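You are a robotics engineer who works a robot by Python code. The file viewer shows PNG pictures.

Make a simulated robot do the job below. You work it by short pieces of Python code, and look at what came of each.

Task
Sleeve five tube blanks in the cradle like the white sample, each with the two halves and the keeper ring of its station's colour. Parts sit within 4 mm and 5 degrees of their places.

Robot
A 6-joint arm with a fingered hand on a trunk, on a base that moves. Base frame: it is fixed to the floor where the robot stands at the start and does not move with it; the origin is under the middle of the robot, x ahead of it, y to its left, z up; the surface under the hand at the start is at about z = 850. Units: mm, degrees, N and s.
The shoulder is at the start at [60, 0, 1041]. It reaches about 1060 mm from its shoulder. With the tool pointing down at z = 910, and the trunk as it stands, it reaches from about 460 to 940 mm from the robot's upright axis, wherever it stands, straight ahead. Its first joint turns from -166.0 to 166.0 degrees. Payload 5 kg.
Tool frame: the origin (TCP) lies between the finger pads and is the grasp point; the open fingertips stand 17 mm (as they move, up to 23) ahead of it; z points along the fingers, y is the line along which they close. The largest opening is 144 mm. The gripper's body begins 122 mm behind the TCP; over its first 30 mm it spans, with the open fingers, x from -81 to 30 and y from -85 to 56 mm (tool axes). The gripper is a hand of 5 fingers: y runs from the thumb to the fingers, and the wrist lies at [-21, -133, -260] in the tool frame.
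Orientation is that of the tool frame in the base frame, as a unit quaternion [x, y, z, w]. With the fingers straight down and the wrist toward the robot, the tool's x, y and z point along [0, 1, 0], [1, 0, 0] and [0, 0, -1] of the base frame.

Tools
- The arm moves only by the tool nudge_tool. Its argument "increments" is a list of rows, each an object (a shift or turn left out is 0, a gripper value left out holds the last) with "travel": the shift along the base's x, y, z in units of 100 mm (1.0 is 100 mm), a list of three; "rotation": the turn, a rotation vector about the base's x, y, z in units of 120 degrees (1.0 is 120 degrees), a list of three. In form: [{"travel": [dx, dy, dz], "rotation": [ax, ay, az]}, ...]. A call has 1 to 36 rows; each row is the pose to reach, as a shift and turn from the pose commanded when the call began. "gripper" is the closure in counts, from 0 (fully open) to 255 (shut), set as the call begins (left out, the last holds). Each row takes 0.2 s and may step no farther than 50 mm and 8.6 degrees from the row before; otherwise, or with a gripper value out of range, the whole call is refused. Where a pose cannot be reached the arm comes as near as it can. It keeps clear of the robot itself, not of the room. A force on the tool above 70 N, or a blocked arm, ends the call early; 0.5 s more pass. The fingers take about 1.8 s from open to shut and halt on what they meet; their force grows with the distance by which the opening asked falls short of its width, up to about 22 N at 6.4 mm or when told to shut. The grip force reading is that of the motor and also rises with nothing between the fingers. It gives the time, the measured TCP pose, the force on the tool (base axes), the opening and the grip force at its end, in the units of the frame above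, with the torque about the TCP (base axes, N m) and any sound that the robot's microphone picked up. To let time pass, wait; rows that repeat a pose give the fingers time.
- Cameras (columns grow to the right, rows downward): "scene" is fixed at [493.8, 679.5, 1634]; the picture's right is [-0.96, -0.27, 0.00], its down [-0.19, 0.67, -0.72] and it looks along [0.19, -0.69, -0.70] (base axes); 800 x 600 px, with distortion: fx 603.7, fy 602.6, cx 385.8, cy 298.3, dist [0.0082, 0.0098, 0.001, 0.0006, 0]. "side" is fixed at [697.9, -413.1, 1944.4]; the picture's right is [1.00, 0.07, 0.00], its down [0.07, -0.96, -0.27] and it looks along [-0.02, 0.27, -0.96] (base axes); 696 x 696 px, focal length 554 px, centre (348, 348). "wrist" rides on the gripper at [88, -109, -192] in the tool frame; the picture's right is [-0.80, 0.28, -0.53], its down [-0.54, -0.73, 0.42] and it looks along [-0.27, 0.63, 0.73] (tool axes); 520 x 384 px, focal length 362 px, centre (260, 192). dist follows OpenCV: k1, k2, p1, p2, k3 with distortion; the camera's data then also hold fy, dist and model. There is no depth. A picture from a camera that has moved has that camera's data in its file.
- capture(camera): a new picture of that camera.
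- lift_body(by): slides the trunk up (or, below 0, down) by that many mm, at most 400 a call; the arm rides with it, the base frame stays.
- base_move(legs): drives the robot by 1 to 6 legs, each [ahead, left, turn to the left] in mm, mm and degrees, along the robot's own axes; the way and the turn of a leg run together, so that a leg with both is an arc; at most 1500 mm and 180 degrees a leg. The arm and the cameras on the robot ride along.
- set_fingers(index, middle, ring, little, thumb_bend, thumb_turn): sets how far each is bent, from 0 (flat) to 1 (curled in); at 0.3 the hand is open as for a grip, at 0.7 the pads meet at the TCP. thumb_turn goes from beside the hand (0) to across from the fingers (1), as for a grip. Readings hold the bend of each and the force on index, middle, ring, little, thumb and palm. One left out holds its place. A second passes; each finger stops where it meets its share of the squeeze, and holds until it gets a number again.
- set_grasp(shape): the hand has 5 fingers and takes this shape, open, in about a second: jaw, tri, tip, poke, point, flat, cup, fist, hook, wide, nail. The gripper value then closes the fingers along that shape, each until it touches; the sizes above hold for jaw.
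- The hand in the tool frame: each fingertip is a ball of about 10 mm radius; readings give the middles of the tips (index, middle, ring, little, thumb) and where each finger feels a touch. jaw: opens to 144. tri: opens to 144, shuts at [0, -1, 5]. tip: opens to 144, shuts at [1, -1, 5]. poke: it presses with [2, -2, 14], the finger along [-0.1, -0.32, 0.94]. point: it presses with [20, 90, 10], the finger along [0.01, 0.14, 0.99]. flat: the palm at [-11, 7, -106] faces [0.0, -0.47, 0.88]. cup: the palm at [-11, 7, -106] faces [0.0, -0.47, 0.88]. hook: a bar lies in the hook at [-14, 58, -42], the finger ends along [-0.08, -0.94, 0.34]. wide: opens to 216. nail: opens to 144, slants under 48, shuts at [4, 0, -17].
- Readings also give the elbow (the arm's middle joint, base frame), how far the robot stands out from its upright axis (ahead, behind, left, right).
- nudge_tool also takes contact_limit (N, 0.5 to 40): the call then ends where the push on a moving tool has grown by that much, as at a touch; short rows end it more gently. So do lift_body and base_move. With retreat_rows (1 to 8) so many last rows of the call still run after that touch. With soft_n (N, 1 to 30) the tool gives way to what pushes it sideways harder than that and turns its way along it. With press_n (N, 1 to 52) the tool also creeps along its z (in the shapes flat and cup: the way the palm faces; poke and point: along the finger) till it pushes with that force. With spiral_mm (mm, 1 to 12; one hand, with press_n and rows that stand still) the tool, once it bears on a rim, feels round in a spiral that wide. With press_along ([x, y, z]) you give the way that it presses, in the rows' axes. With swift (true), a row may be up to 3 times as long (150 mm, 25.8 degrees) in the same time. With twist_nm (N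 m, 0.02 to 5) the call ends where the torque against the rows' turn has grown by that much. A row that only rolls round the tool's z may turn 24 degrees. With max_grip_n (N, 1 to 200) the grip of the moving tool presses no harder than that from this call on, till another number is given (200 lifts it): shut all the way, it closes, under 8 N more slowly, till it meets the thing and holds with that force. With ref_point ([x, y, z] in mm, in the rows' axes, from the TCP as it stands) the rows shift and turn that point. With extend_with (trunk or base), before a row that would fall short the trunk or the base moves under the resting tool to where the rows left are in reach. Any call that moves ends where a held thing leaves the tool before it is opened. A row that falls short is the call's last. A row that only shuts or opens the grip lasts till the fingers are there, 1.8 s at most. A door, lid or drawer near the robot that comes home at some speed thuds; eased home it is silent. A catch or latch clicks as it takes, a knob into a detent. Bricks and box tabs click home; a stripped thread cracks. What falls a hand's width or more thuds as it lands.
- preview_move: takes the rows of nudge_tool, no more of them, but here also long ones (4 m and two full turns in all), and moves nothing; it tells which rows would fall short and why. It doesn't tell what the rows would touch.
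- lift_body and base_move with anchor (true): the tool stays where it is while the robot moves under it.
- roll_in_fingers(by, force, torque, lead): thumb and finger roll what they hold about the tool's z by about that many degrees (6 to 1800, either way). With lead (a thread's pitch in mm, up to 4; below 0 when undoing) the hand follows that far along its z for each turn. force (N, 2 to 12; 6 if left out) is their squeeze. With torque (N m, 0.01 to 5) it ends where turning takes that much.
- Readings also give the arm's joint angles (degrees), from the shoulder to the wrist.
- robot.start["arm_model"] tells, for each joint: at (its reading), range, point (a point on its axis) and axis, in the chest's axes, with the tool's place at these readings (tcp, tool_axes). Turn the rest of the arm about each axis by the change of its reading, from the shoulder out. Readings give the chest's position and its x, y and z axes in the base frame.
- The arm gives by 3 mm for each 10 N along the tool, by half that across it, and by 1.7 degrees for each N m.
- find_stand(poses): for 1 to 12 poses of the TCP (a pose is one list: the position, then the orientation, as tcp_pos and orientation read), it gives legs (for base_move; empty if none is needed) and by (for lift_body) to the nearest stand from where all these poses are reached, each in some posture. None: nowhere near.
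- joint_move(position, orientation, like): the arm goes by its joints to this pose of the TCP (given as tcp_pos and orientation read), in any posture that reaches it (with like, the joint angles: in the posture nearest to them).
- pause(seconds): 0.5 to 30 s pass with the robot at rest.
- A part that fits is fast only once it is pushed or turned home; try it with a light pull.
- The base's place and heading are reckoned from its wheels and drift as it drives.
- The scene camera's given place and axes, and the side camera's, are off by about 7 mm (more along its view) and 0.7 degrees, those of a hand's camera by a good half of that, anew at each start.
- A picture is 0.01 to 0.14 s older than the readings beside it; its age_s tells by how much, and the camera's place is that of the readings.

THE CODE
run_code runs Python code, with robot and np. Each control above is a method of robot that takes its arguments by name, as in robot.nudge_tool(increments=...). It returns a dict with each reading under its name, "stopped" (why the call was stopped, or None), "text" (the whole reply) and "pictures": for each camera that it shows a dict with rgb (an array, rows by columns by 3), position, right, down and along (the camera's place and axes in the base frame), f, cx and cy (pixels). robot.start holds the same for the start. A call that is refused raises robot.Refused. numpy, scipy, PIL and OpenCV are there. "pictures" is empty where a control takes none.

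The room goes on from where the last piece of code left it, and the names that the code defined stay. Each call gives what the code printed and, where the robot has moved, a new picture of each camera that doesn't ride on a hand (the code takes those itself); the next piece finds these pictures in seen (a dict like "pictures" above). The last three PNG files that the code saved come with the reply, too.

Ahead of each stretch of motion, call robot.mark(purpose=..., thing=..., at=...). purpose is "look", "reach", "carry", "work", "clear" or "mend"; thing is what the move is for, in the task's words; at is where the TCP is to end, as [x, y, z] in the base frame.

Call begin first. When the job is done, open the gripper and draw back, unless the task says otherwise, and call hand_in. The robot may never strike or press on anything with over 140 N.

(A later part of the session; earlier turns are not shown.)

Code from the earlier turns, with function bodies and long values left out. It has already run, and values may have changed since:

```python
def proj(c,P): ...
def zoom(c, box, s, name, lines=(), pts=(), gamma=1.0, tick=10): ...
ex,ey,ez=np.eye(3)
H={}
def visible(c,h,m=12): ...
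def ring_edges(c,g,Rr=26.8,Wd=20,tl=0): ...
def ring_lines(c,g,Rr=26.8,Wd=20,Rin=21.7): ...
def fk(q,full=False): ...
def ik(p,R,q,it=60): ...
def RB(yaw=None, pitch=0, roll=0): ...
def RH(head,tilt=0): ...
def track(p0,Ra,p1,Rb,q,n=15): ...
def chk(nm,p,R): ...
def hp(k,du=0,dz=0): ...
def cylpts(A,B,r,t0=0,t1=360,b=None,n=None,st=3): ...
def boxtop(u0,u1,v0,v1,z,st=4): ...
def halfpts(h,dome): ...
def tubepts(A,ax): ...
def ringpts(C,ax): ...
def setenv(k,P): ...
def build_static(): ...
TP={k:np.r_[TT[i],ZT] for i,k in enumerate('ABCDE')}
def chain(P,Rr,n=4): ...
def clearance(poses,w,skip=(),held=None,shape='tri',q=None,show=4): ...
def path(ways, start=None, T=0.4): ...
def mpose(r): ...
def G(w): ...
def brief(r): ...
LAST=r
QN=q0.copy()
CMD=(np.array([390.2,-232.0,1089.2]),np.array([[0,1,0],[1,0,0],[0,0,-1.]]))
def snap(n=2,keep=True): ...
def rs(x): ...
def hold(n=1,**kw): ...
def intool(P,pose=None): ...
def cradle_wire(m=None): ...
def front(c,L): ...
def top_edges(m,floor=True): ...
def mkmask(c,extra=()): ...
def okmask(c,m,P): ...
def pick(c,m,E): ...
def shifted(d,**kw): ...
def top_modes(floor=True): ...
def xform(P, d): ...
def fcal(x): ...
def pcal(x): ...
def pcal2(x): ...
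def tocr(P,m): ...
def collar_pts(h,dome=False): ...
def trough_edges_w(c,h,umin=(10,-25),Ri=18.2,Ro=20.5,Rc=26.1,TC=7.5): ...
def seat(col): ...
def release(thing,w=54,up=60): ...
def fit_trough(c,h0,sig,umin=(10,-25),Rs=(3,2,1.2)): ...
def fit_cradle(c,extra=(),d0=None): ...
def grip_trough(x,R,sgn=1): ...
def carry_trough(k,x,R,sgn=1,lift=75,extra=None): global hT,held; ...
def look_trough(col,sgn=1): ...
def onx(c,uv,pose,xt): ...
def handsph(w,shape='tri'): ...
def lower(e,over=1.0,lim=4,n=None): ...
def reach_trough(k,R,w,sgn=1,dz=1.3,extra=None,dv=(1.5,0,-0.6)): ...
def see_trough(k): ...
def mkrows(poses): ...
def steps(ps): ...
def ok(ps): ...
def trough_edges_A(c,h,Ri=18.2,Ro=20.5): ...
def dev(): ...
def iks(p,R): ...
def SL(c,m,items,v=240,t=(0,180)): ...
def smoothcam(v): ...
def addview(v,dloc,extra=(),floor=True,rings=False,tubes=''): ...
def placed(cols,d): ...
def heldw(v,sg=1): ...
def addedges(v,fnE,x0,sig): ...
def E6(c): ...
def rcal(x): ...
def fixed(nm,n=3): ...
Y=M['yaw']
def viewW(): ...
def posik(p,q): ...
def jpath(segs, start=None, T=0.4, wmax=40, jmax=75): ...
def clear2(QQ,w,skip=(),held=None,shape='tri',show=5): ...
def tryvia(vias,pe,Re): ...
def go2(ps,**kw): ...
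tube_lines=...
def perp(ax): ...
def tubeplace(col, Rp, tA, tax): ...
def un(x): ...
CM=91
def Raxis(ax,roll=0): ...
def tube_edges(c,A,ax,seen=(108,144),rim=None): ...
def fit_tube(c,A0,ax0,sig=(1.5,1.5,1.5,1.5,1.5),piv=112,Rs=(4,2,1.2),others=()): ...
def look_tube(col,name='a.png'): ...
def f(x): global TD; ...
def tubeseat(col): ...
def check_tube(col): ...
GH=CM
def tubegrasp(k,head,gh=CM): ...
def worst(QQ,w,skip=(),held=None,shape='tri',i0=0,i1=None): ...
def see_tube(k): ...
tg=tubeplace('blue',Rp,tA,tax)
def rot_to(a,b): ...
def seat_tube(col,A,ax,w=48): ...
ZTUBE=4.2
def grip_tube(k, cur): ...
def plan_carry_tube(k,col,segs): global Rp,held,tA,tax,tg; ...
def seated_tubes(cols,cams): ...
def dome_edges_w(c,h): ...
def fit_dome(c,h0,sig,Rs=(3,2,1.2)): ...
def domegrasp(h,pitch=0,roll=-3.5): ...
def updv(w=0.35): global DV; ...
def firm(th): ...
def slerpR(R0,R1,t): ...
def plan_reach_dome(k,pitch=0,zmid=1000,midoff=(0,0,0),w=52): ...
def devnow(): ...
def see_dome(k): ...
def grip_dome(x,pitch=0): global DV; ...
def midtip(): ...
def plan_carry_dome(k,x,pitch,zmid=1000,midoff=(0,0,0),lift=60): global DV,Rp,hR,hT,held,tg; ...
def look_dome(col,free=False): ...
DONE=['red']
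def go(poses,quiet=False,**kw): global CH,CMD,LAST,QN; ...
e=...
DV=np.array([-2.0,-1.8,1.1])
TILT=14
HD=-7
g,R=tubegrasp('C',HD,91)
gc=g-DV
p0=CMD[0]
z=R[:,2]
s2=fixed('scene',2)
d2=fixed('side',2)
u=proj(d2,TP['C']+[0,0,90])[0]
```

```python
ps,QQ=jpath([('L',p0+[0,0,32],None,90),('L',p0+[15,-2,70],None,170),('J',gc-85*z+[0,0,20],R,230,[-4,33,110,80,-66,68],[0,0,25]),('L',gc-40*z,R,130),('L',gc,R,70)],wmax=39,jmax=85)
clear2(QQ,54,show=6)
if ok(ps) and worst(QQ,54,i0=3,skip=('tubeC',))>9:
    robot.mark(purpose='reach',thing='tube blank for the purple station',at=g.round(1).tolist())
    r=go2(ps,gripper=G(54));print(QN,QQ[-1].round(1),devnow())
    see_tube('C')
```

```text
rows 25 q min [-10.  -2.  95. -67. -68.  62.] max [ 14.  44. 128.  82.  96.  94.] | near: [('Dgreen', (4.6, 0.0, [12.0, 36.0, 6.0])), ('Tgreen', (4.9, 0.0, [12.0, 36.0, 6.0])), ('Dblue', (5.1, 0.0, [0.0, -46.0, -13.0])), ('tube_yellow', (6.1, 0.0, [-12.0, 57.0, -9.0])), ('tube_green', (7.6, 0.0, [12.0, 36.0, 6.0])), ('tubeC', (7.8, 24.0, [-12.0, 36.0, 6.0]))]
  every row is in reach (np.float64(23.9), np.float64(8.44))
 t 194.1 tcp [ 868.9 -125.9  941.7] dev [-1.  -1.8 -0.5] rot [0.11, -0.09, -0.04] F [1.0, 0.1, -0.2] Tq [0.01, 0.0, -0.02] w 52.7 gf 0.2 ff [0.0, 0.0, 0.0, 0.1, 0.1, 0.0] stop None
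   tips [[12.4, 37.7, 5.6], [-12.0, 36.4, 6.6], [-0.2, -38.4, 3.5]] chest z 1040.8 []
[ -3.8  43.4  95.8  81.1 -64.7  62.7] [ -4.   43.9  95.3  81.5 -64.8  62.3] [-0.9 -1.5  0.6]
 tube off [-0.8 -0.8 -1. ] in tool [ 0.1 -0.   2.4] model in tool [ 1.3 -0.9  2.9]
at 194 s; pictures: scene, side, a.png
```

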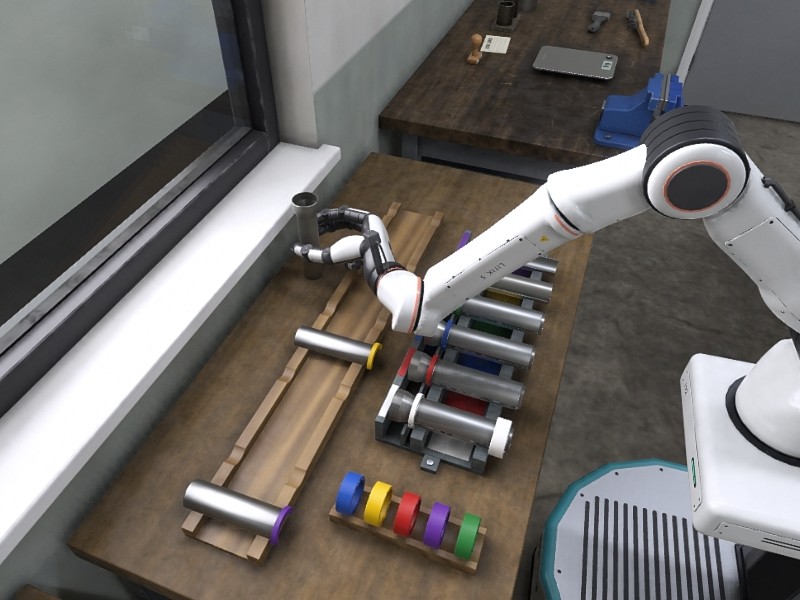

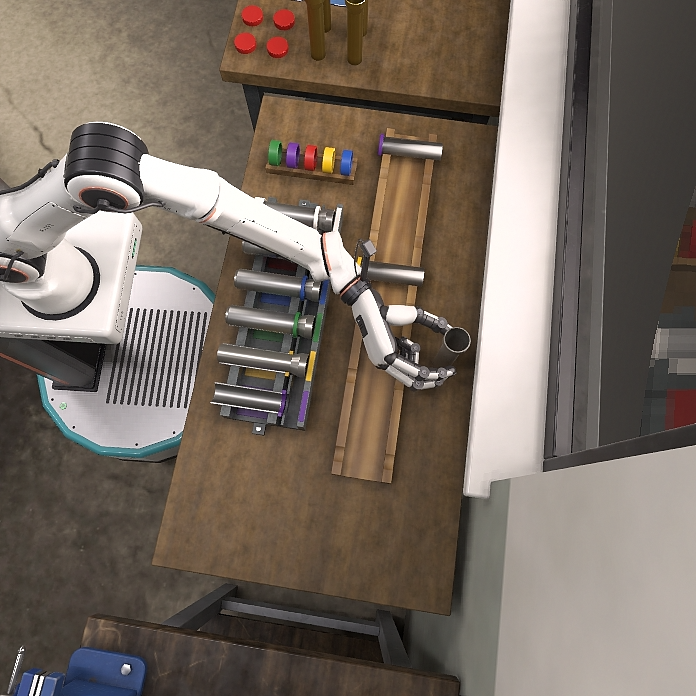

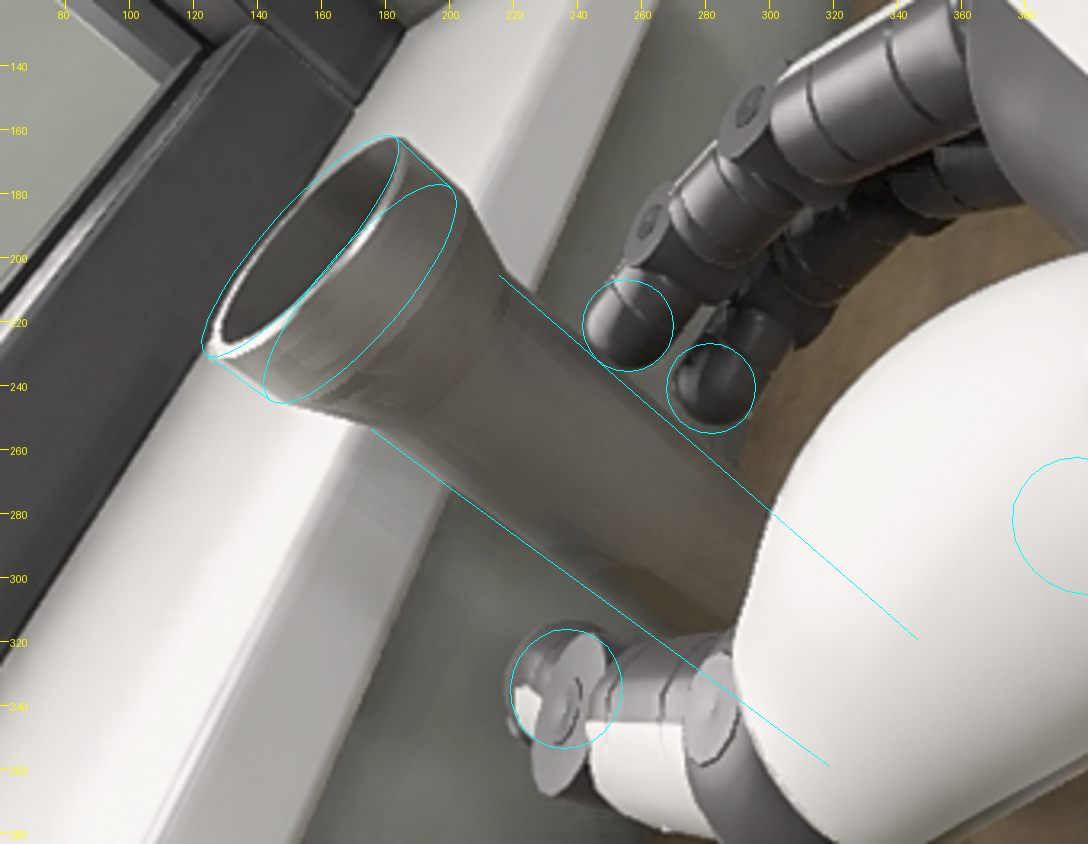

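```python
ZTUBE=3.5
r=grip_tube('C',[0.4,-0.5,2.7]);print(firm(14))
v,c=viewW();A,ax=fit_tube(c,TP['C'],ez,sig=(1.5,1.5,.5,1,1),piv=CM);print('in tool',intool(A+CM*ax),'axis',ax.round(3))
zoom(c,(60,120,400,384),3.2,'a.png',lines=fit_tube.L,gamma=0.7,tick=20)
def segsC(p0,t,Rp):
    return [('L',p0+[0,0,25],None,70),('L',p0+[-18,0,70],None,140),('J',t+[-3,0,110],Rp,200,[10,20,105,-68,82,80],[0,0,45])]
ps,w_=plan_carry_tube('C','purple',segsC);ok(ps)
```

```text
t 195.8 tcp [ 867.8 -126.1  943.2] dev [-1.4 -1.6  0.4] rot [-0.03, -0.08, 0.14] F [-0.4, 0.3, 0.6] Tq [-0.01, 0.0, -0.01] w 31.2 gf 21.6 ff [9.3, 9.9, 0.0, 0.1, 19.2, 0.0] stop None
   tips [[11.7, 24.8, 4.9], [-13.7, 25.1, 4.7], [-0.4, -27.1, 4.2]] chest z 1040.8 ['touch: [[12.0, 16.9, 3.8], [-11.9, 16.9, 5.4], -, -, [0.9, -18.6, 3.0]]']
True
in tool [-1.  -0.1  3.1] axis [-0. -0.  1.]
 rows 26 q min [ -4.  -0.  96. -71. -65.  56.] max [ 22.  43. 119.  83.  96.  75.] | near: [('held-cradle', (2.1, 25.0)), ('held-table', (4.1, 0.0)), ('Tpurple', (15.6, 25.0, [12.0, 26.0, 6.0])), ('rack', (15.8, 0.0, [-64.0, 27.0, -66.0])), ('held-Tpurple', (16.2, 25.0)), ('tube_blue', (20.4, 0.0, 'arm')), ('tube_red', (21.9, 0.0, 'arm'))]
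 worst 32.5
  every row is in reach (np.float64(29.7), np.float64(7.32))
at 196 s; pictures: scene, side, a.png
```

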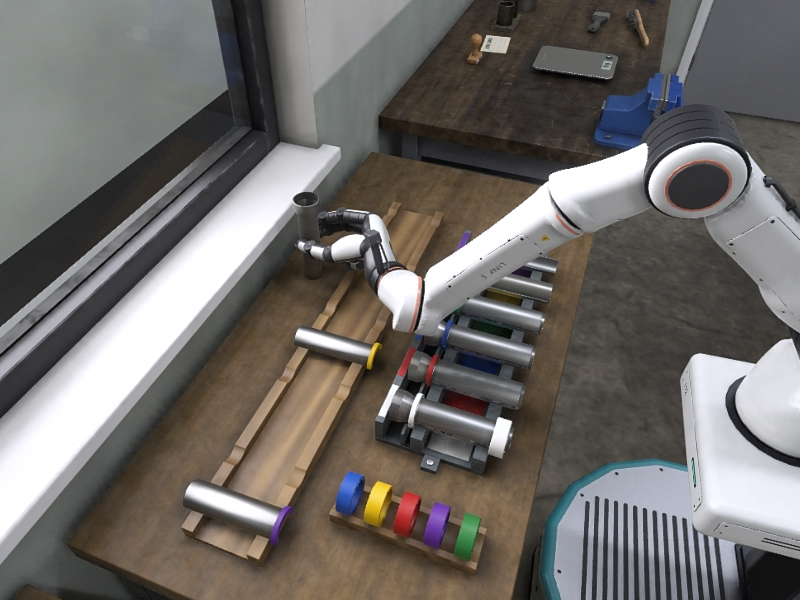

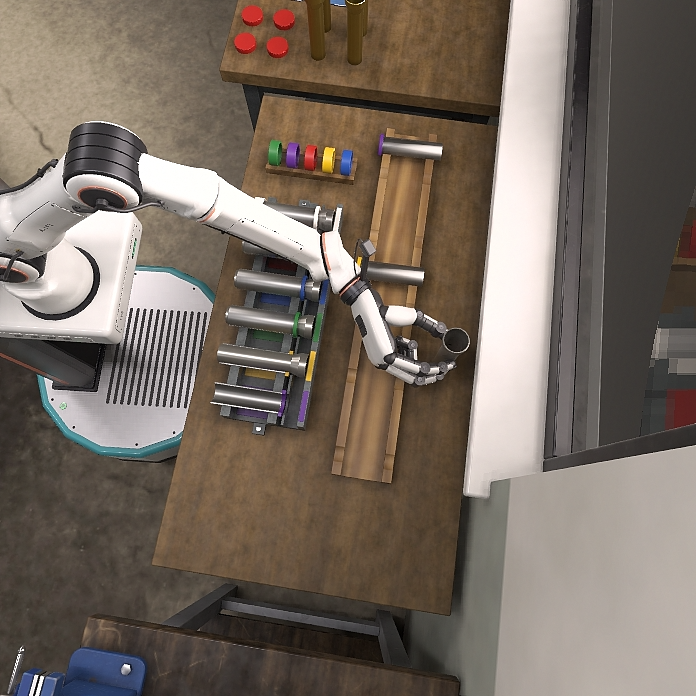

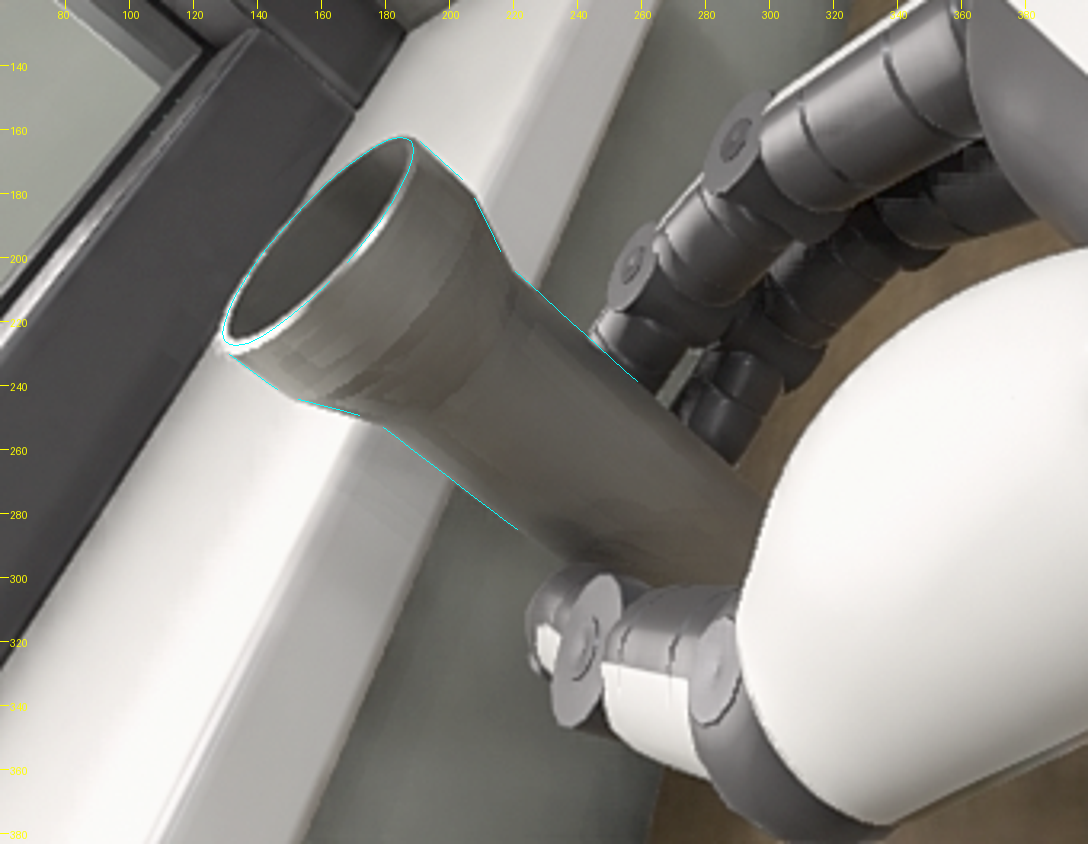

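```python
robot.mark(purpose='carry',thing='tube blank for the purple station',at=tg.round(1).tolist())
r=go2(ps);print(devnow())
A,ax=look_tube('purple')
```

```text
t 201.4 tcp [ 509.4 -229.   929.5] dev [-3.3 -0.9 -0.1] rot [-0.03, -0.04, -0.11] F [0.7, -0.7, -2.1] Tq [0.02, -0.01, -0.01] w 30.9 gf 22.2 ff [10.4, 9.0, 0.0, 0.0, 19.7, 0.0] stop None
   tips [[11.7, 24.8, 4.9], [-13.2, 24.0, 5.5], [-0.4, -27.1, 4.2]] chest z 1041.2 ['touch: [[12.1, 17.4, 4.5], [-12.5, 16.4, 6.2], -, -, [-0.7, -19.4, 3.3]]']
[-3.1 -1.   0.6]
 cradle [0.12, 0.69, -0.63, 0.09] flare end [  91.5 -161.3   71.3] grip [   8.5 -161.    66. ] free end [ -82.3 -160.8   60.1] in tool [0.5 0.  2.6] [0.953, 0.004, -0.303]
at 201 s; pictures: scene, side, a.png, b.png, c.png
```

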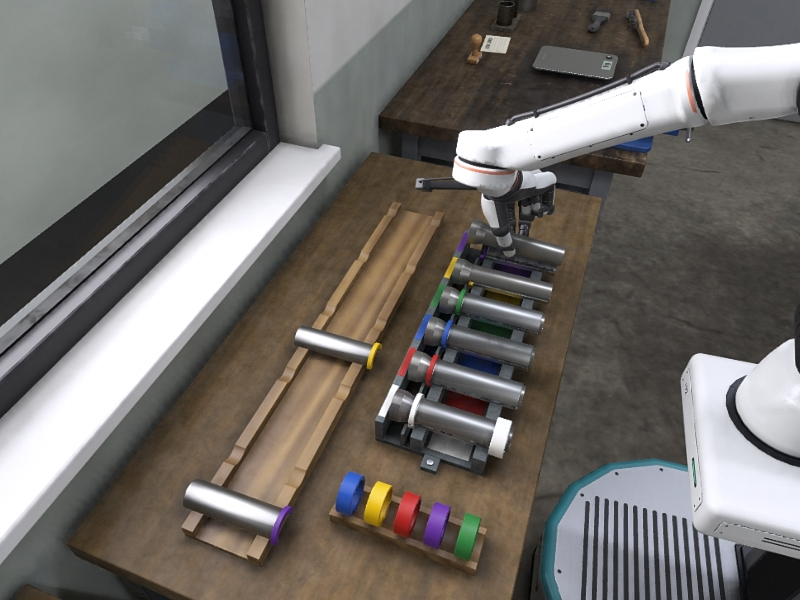

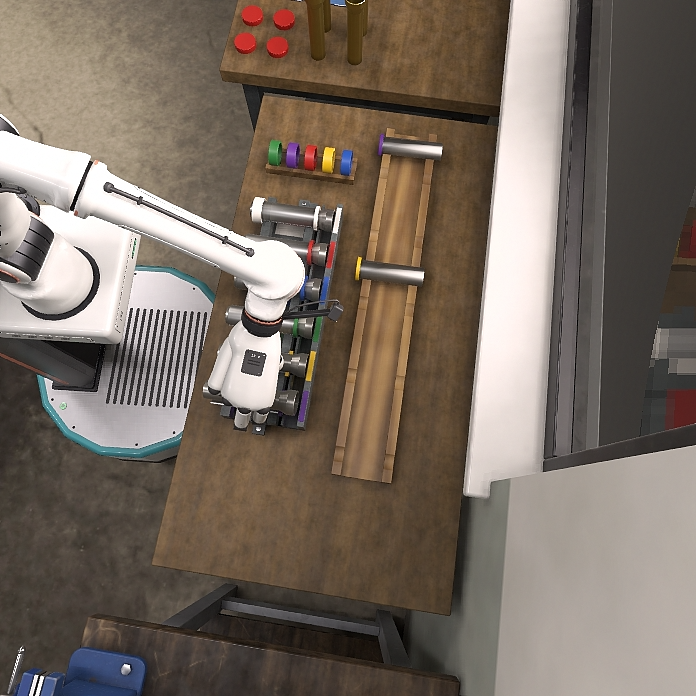

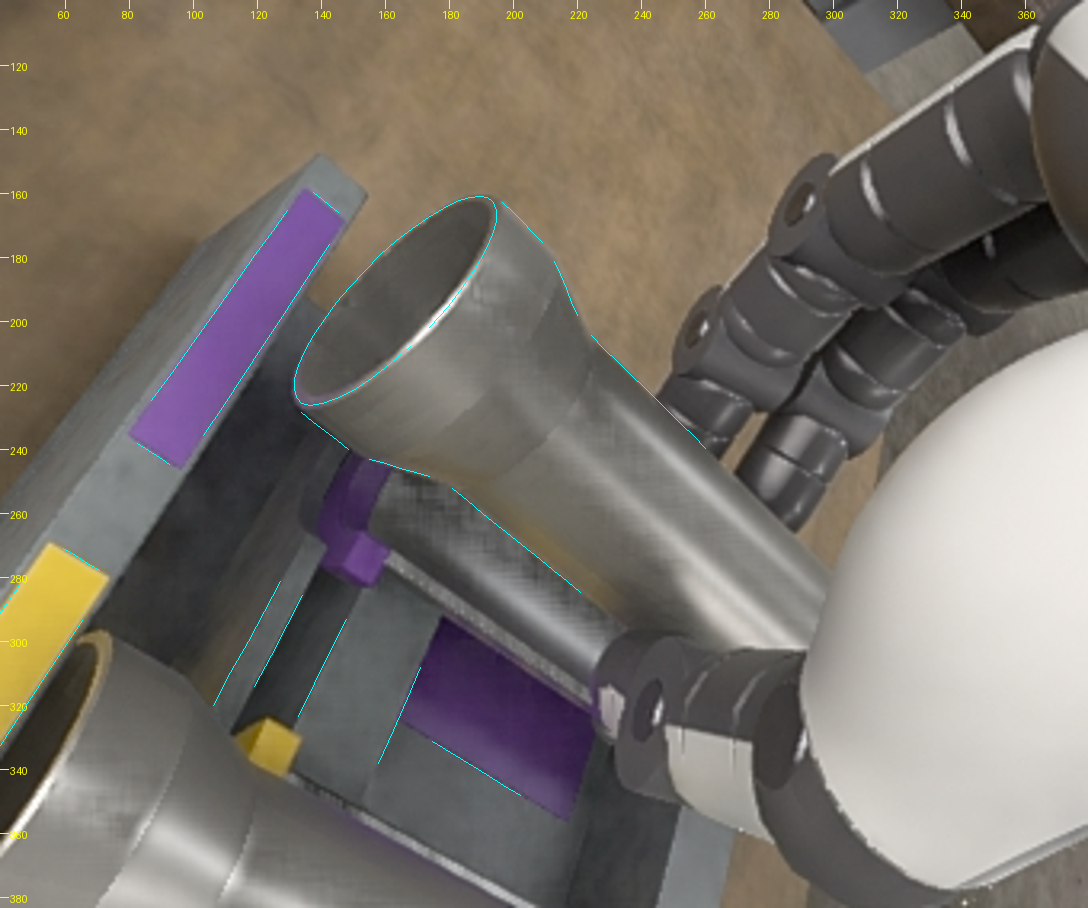

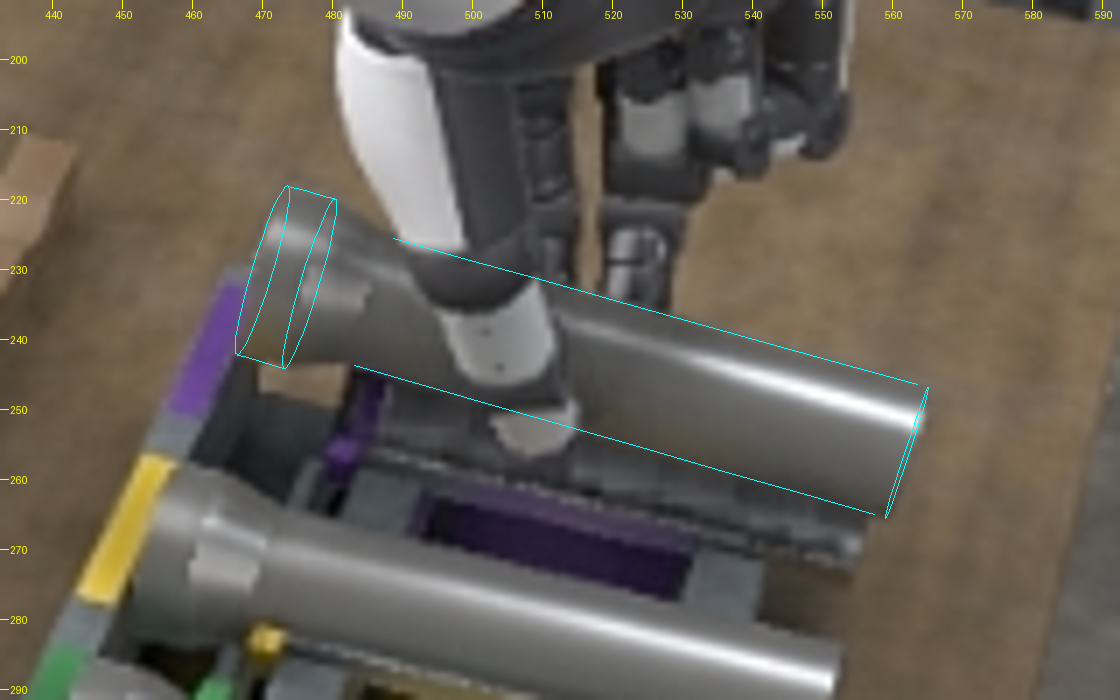

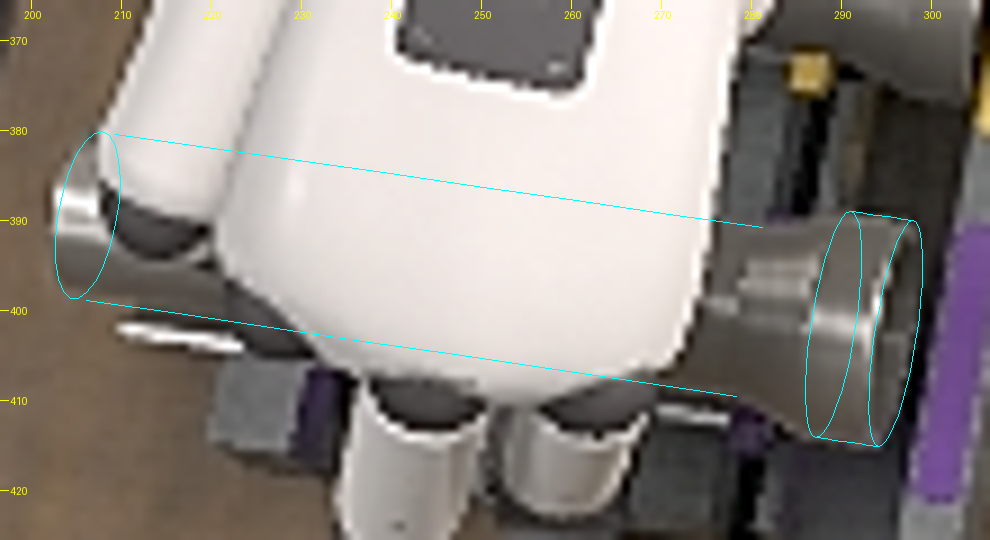

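```python
DV=0.5*(DV+devnow())
seat_tube('purple',A,ax,w=50)
```

```text
down 16.1 drop 13.4
 t 202.7 tcp [ 513.8 -228.4  913.4] dev [-0.8 -1.2  0.1] rot [-0.1, -0.0, -0.34] F [-0.2, 0.0, -3.7] Tq [-0.02, -0.03, 0.0] w 29.2 gf 22.0 ff [10.4, 8.9, 0.1, 0.0, 19.7, 0.0] stop None
   tips [[11.7, 24.8, 4.9], [-13.2, 24.0, 5.5], [-0.4, -27.1, 4.2]] chest z 1041.2 ['touch: [[12.5, 17.4, 3.7], [-12.8, 16.6, 5.9], -, -, [0.0, -18.9, 3.0]]']
 t 204.4 tcp [ 513.9 -228.7  913.7] dev [-0.7 -1.5  0.4] rot [-0.09, 0.0, -0.22] F [-0.2, -0.7, 0.4] Tq [0.02, 0.02, -0.05] w 48.9 gf 0.0 ff [0.1, 0.0, 0.0, 0.1, 0.0, 0.1] stop None
   tips [[12.5, 34.5, 6.0], [-13.0, 34.9, 6.1], [0.0, -37.2, 3.4]] chest z 1041.3 []
 seated: flare end [  93.8 -160.5   36. ] free end [ -80.4 -159.8   36.3]
at 204 s; pictures: scene, side, a.png
```

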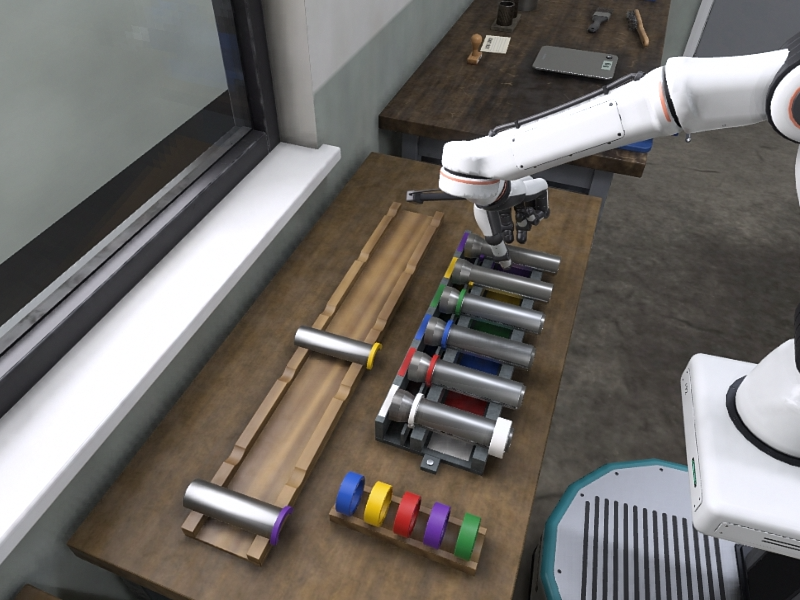

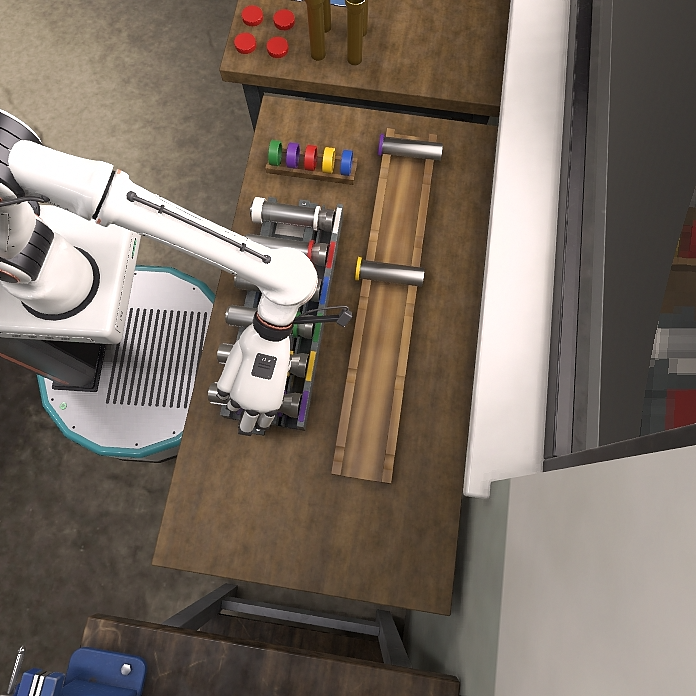

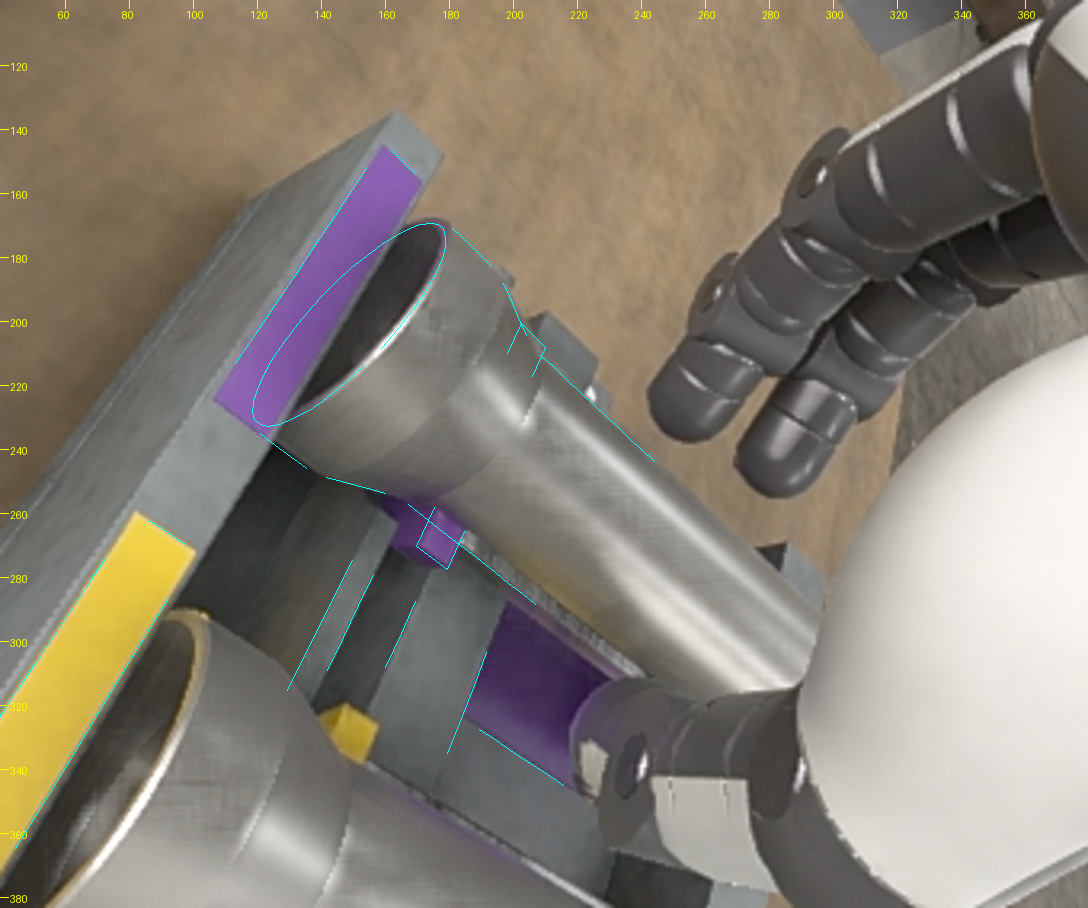

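```python
DV=np.array([-1.6,-1.6,0.6]);DVB=np.array([-1.8,-1.6,0.9])
def plan_reach_dome(k,pitch=0,zmid=1000,midoff=(0,0,0),w=50,pb=0):
    g,R=domegrasp(H[k],pitch);gc=g-DV;p0=CMD[0];y1=H[k][3];y0=Y
    a=p0+[0,0,30];b=p0+[6,0,65];e=gc+[-8,0,75]
    mid=(b+e)/2;mid[2]=zmid;mid+=midoff
    ps,QQ=jpath([('L',a,None,90),('L',b,RB(y0+6,pitch=pb,roll=-3.5),170),('L',mid,RB((y0+y1)/2,pitch=(pb+pitch)/2,roll=-3.5),220),('L',e,RB(y1-5,pitch=pitch,roll=-3.5),220),('L',gc+[0,0,45],R,130),('L',gc+[0,0,20],R,80)],wmax=41,jmax=95)
    clear2(QQ,w,show=6);w_=worst(QQ,w,i0=3,i1=-2);print(' worst',w_)
    return ps,w_,g
PT=0
ps,w_,g=plan_reach_dome('Dyellow',PT,zmid=990,pb=-14)
if w_>8 and ok(ps):
    robot.mark(purpose='reach',thing='yellow upper half',at=g.round(1).tolist())
    r=go2(ps)
    x=see_dome('Dyellow')
```

```text
rows 29 q min [   4.    0.   53.  -71.   26. -131.] max [ 11.  52. 117.  28.  97.  72.] | near: [('Dyellow', (7.6, 28.0, [0.0, -36.0, 4.0])), ('tube_purple', (7.9, 0.0, [12.0, 34.0, 6.0])), ('Tpurple', (8.2, 0.0, [12.0, 34.0, 6.0])), ('cradle', (14.3, 0.0, [12.0, 34.0, 6.0])), ('tube_yellow', (14.7, 0.0, [0.0, -42.0, -8.0])), ('Tyellow', (15.5, 0.0, [0.0, -36.0, 4.0]))]
 worst 17.7
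  every row is in reach (np.float64(23.4), np.float64(8.17))
 t 210.8 tcp [752.6  60.7 899. ] dev [-1.1 -1.2  0.2] rot [0.18, 0.25, -0.11] F [1.3, 0.5, -0.7] Tq [-0.02, 0.0, -0.02] w 48.9 gf 0.0 ff [0.1, 0.0, 0.0, 0.0, 0.0, 0.0] stop None
   tips [[12.5, 34.5, 6.0], [-13.0, 34.9, 6.1], [0.0, -37.2, 3.4]] chest z 1040.7 []
 dome off [-0.14, 0.87, -0.0, -0.49, 0.01, 0.0] dev [-1.  -1.3  0.5]
at 211 s; pictures: scene, side, b.png
```

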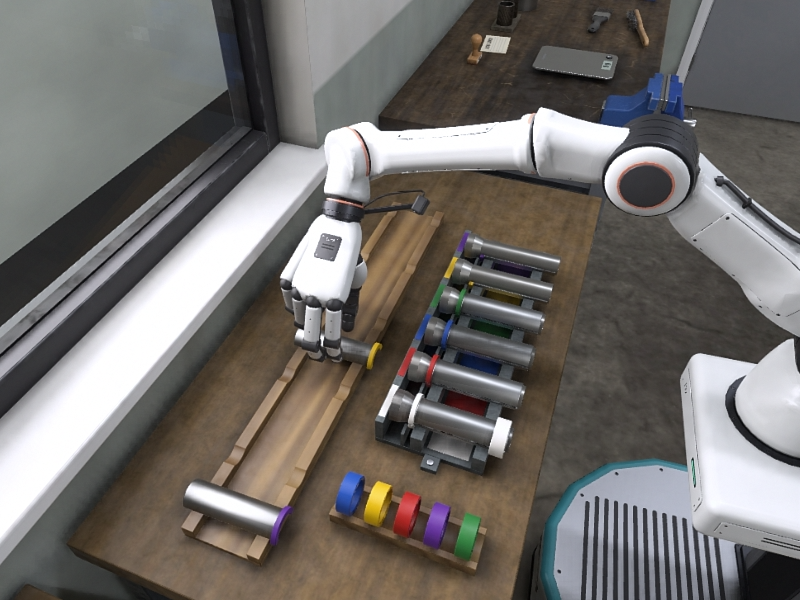

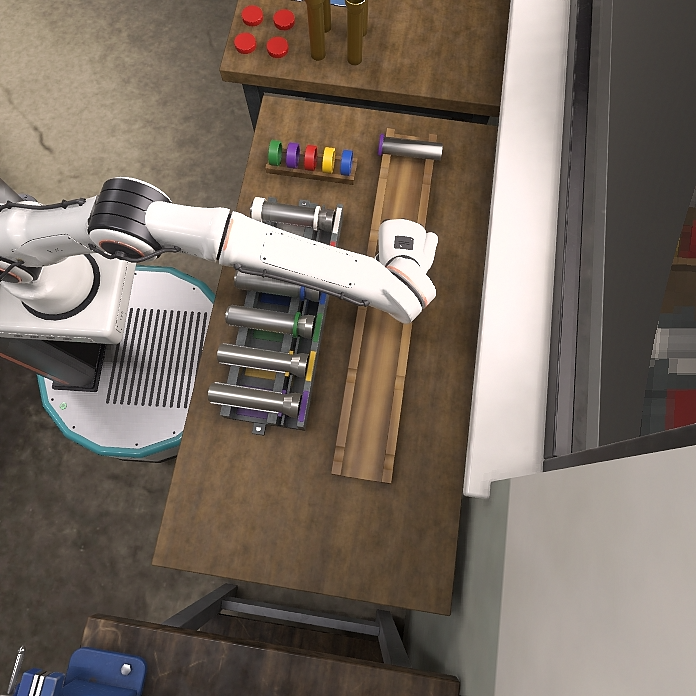

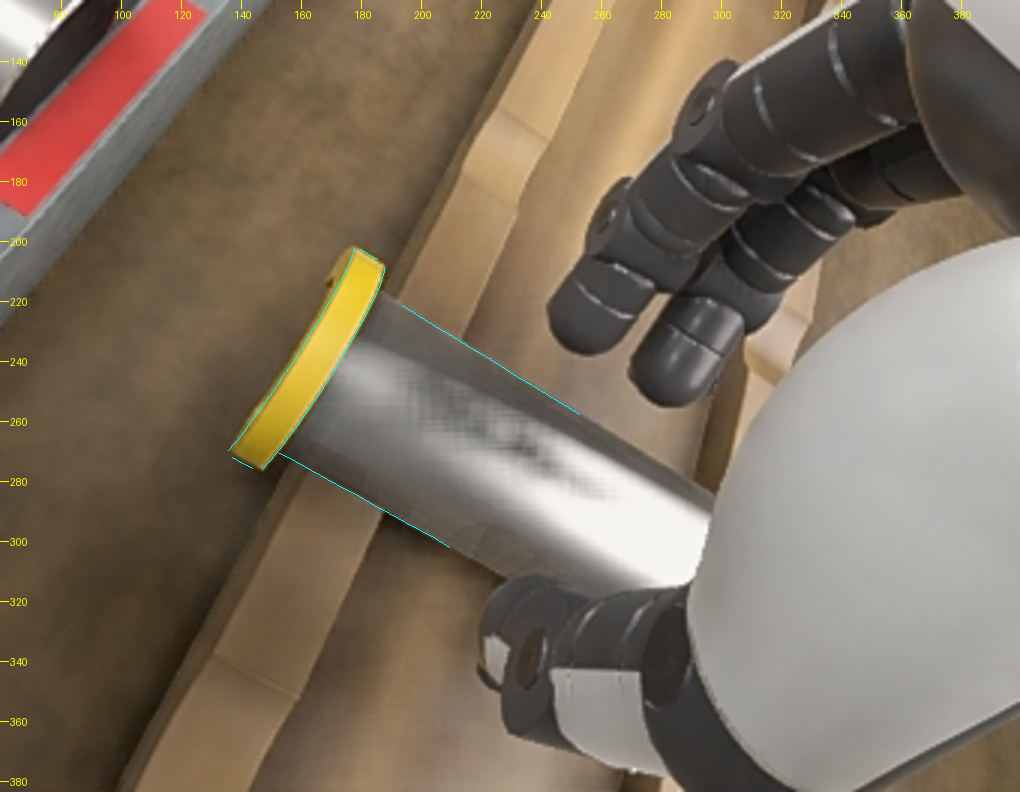

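```python
r=grip_dome(x,PT)
ps,w_=plan_carry_dome('Dyellow',x,PT,zmid=985)
if w_>8 and ok(ps) and firm(9) and min(LAST['finger forces'][:2])>2:
    robot.mark(purpose='carry',thing='yellow upper half',at=tg.round(1).tolist())
    r=go2(ps);DV=DVB.copy()
    e,ypr=look_dome('yellow');print(e)
```

```text
t 211.7 tcp [750.9  60.9 878.6] dev [-2.1 -1.6 -0.3] rot [0.07, 0.38, -0.18] F [0.5, 0.7, -0.3] Tq [0.01, -0.01, 0.0] w 48.9 gf 0.2 ff [0.1, 0.0, 0.0, 0.0, 0.1, 0.1] stop None
   tips [[12.5, 34.5, 6.0], [-13.0, 34.9, 6.1], [0.0, -37.2, 3.4]] chest z 1040.7 []
 t 213.0 tcp [751.2  60.8 878.8] dev [-1.8 -1.7 -0.1] rot [0.07, 0.27, -0.07] F [0.4, -0.7, -0.1] Tq [-0.02, 0.01, -0.04] w 37.4 gf 11.7 ff [5.9, 5.7, 0.1, 0.1, 11.3, 0.1] stop None
   tips [[11.6, 27.3, 6.0], [-12.2, 28.9, 4.8], [-0.5, -28.1, 4.5]] chest z 1040.6 ['touch: [[11.5, 21.3, 5.9], [-12.1, 20.4, 5.3], -, -, [-0.2, -20.8, 2.6]]']
 at [-0.8 -0.4 -0.6]
 rows 30 q min [  -2.   -3.   56.  -67.   25. -131.] max [ 11.  52. 123.  32.  94.  98.] | near: [('held-rack', (4.3, 0.0)), ('tube_yellow', (4.6, 29.0, [12.0, 29.0, 6.0])), ('held-tube_yellow', (7.1, 29.0)), ('Tyellow', (7.7, 29.0, [-12.0, 29.0, 6.0])), ('rack', (12.5, 0.0, [12.0, 29.0, 6.0])), ('held-Tyellow', (15.3, 29.0)), ('table', (16.4, 0.0, [0.0, -31.0, 4.0])), ('Dgreen', (16.6, 29.0, [0.0, -37.0, -8.0]))]
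 worst 37.6 hT [-5.5  0.   5. ]
  every row is in reach (np.float64(21.7), np.float64(7.97))
 t 219.6 tcp [ 506.5 -149.   919.3] dev [-2.4 -2.6  1.3] rot [0.07, 0.19, 0.0] F [-0.7, 0.3, -2.3] Tq [-0.01, -0.04, 0.02] w 36.6 gf 12.1 ff [6.0, 4.8, 0.1, 0.0, 10.9, 0.0] stop None
   tips [[11.9, 28.3, 5.0], [-12.6, 28.1, 5.3], [1.6, -29.2, 4.8]] chest z 1040.8 ['touch: [[11.5, 21.3, 5.5], [-13.3, 19.6, 6.0], -, -, [0.6, -20.6, 2.8]]']
 cradle off [-0.42, 0.31, 0.01, -0.25] in tool [-4.8, -0.7, 4.9] collar [60.7, -80.6, 51.3] mid [-5.5, -80.6, 52.8] ypr [0.01, 1.27, 0.23] | by arm [-7.0, -81.0, 52.8] dev [-2.3, -2.5, 1.5]
[ -1.    0.6 -16.4]
at 220 s; pictures: scene, side, a.png
```

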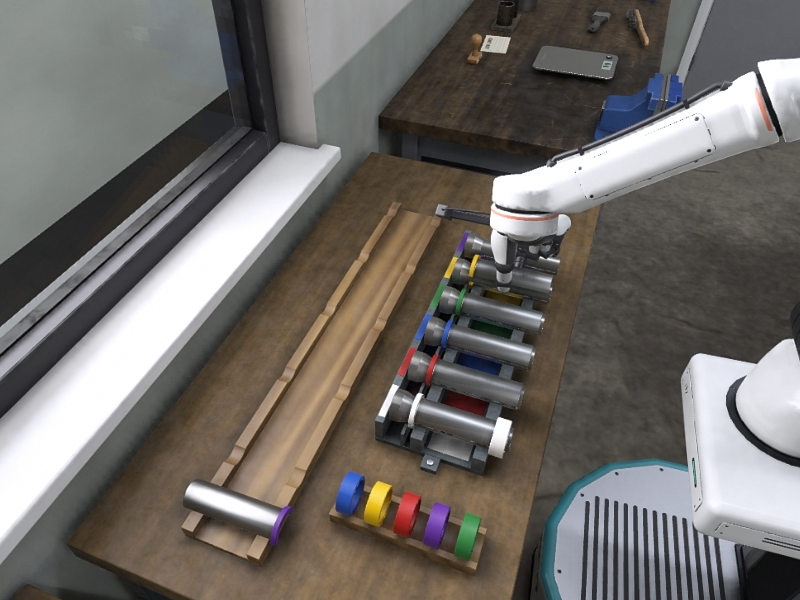

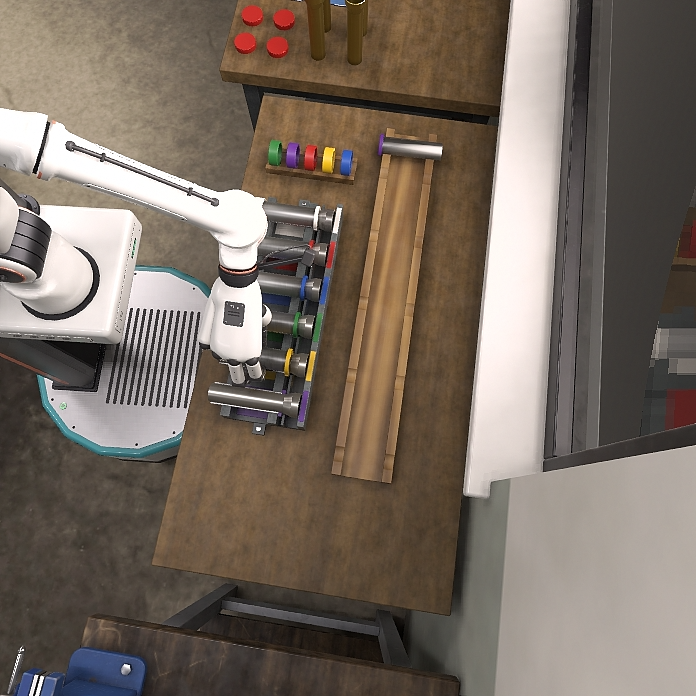

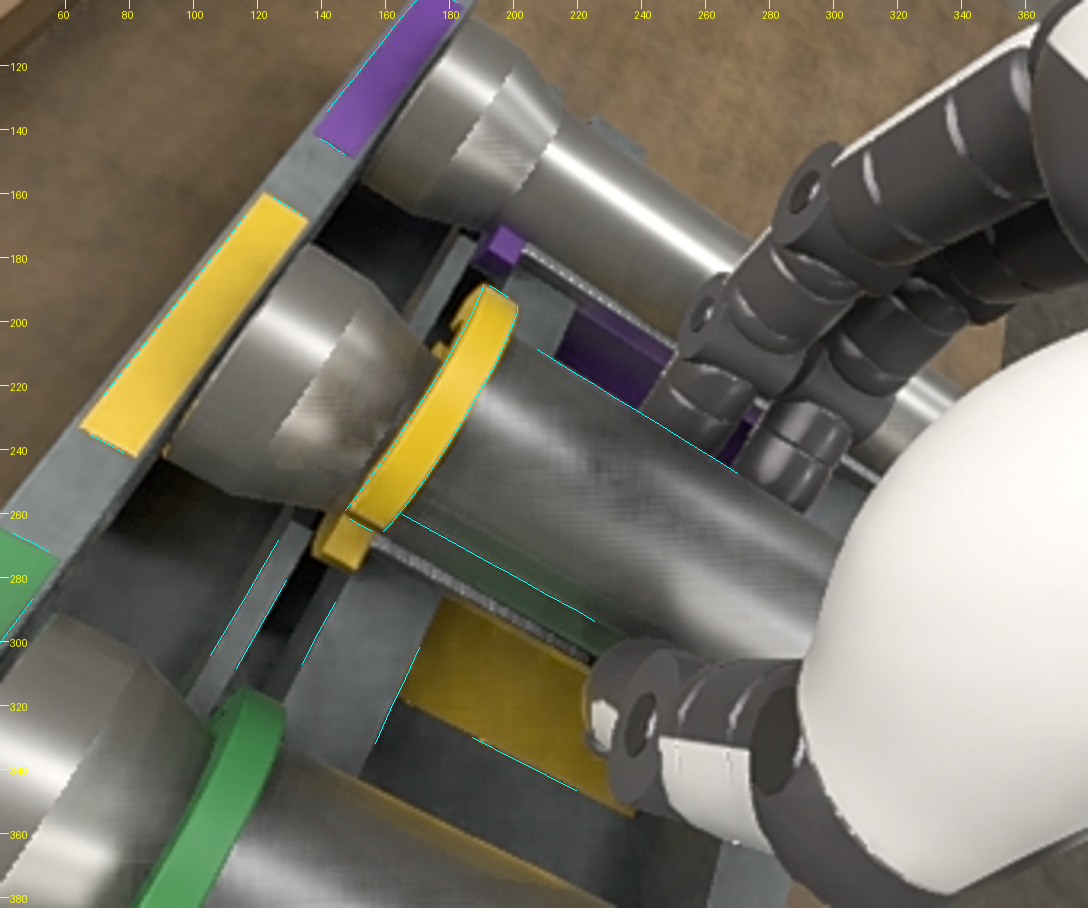

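```python
DV=0.5*(DV+devnow())
r=lower([-0.3,0.3,-16.4],over=0.7,lim=4)
e,ypr=look_dome('yellow');print(e)
if abs(e[0])<2 and abs(e[1])<2 and e[2]>-2:
    r=release('yellow upper half',w=50)
    e,ypr=look_dome('yellow');print(e)
    setenv('Dyellow',halfpts(seat('yellow'),True));DONE.append('yellow')
for pt in (-10,-8,-6,-4,0):
    g,R=domegrasp(H['Dpurple'],pt);q,e_=ik(g,R,[-15,60,45,20,85,-105]);q2,e2=ik(g+[0,0,70],R,q);print(pt,q.round(),round(e_,1),q2.round(),round(e2,1))
```

```text
t 221.2 tcp [ 507.1 -148.5  902.9] dev [-1.5 -2.4  2. ] rot [0.07, 0.19, -0.11] F [0.6, 0.2, 0.3] Tq [-0.01, 0.02, 0.03] w 35.8 gf 12.3 ff [5.6, 4.8, 0.0, 0.0, 10.2, 0.0] stop stopped in row 4: the force on the tool changed by as much as was asked; the commanded pose now lies on the row's line, as far along as the tool got
   tips [[11.9, 28.3, 5.0], [-13.3, 28.2, 6.4], [-0.5, -27.3, 3.9]] chest z 1040.8 ['touch: [[12.8, 21.1, 5.1], [-13.7, 21.2, 5.2], -, -, [-0.6, -20.6, 2.9]]']
   tcp in cradle [-0.93, -80.18, 41.39]
 cradle off [0.2, 0.68, -0.1, -0.07] in tool [-6.2, 0.1, 5.0] collar [59.1, -81.4, 35.2] mid [-7.1, -81.3, 36.5] ypr [-0.16, 1.15, -7.44] | by arm [-6.5, -80.5, 36.4] dev [-1.8, -2.2, 1.7]
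[ 0.6  1.3 -0.1]
 t 222.7 tcp [ 507.1 -148.5  902.9] dev [-1.5 -2.4  1.2] rot [0.07, 0.18, -0.23] F [0.6, -0.1, -0.6] Tq [0.0, -0.01, 0.01] w 49.7 gf 0.1 ff [0.1, 0.0, 0.0, 0.0, 0.1, 0.0] stop None
   tips [[12.0, 34.4, 6.0], [-12.9, 35.4, 5.8], [0.8, -35.2, 3.9]] chest z 1040.9 []
 cradle off [0.26, 0.65, -0.06, -0.08] in tool [-5.9, 0.6, 5.0] collar [59.3, -81.5, 35.4] mid [-7.0, -81.7, 36.5] ypr [0.2, 0.93, -7.87] | by arm [-6.5, -80.5, 36.4] dev [-1.9, -2.2, 1.4]
[ 0.4  1.7 -0.1]
-10 [ -18.   57.   49.   23.   66. -107.] 0.0 [ -18.   55.   42.   18.   74. -104.] 0.0
-8 [ -17.   59.   44.   21.   70. -106.] 0.0 [ -17.   58.   37.   16.   78. -103.] 0.0
-6 [ -17.   62.   39.   19.   74. -105.] 0.0 [ -17.   61.   30.   14.   83. -102.] 0.0
-4 [ -17.   65.   33.   17.   79. -104.] 0.0 [ -17.   68.   19.   10.   91. -101.] 0.0
0 [ -16.   73.   19.   13.   89. -102.] 4.2 [ -16.   68.   19.   10.   94. -100.] 14.5
at 223 s; pictures: scene, side, a.png
```

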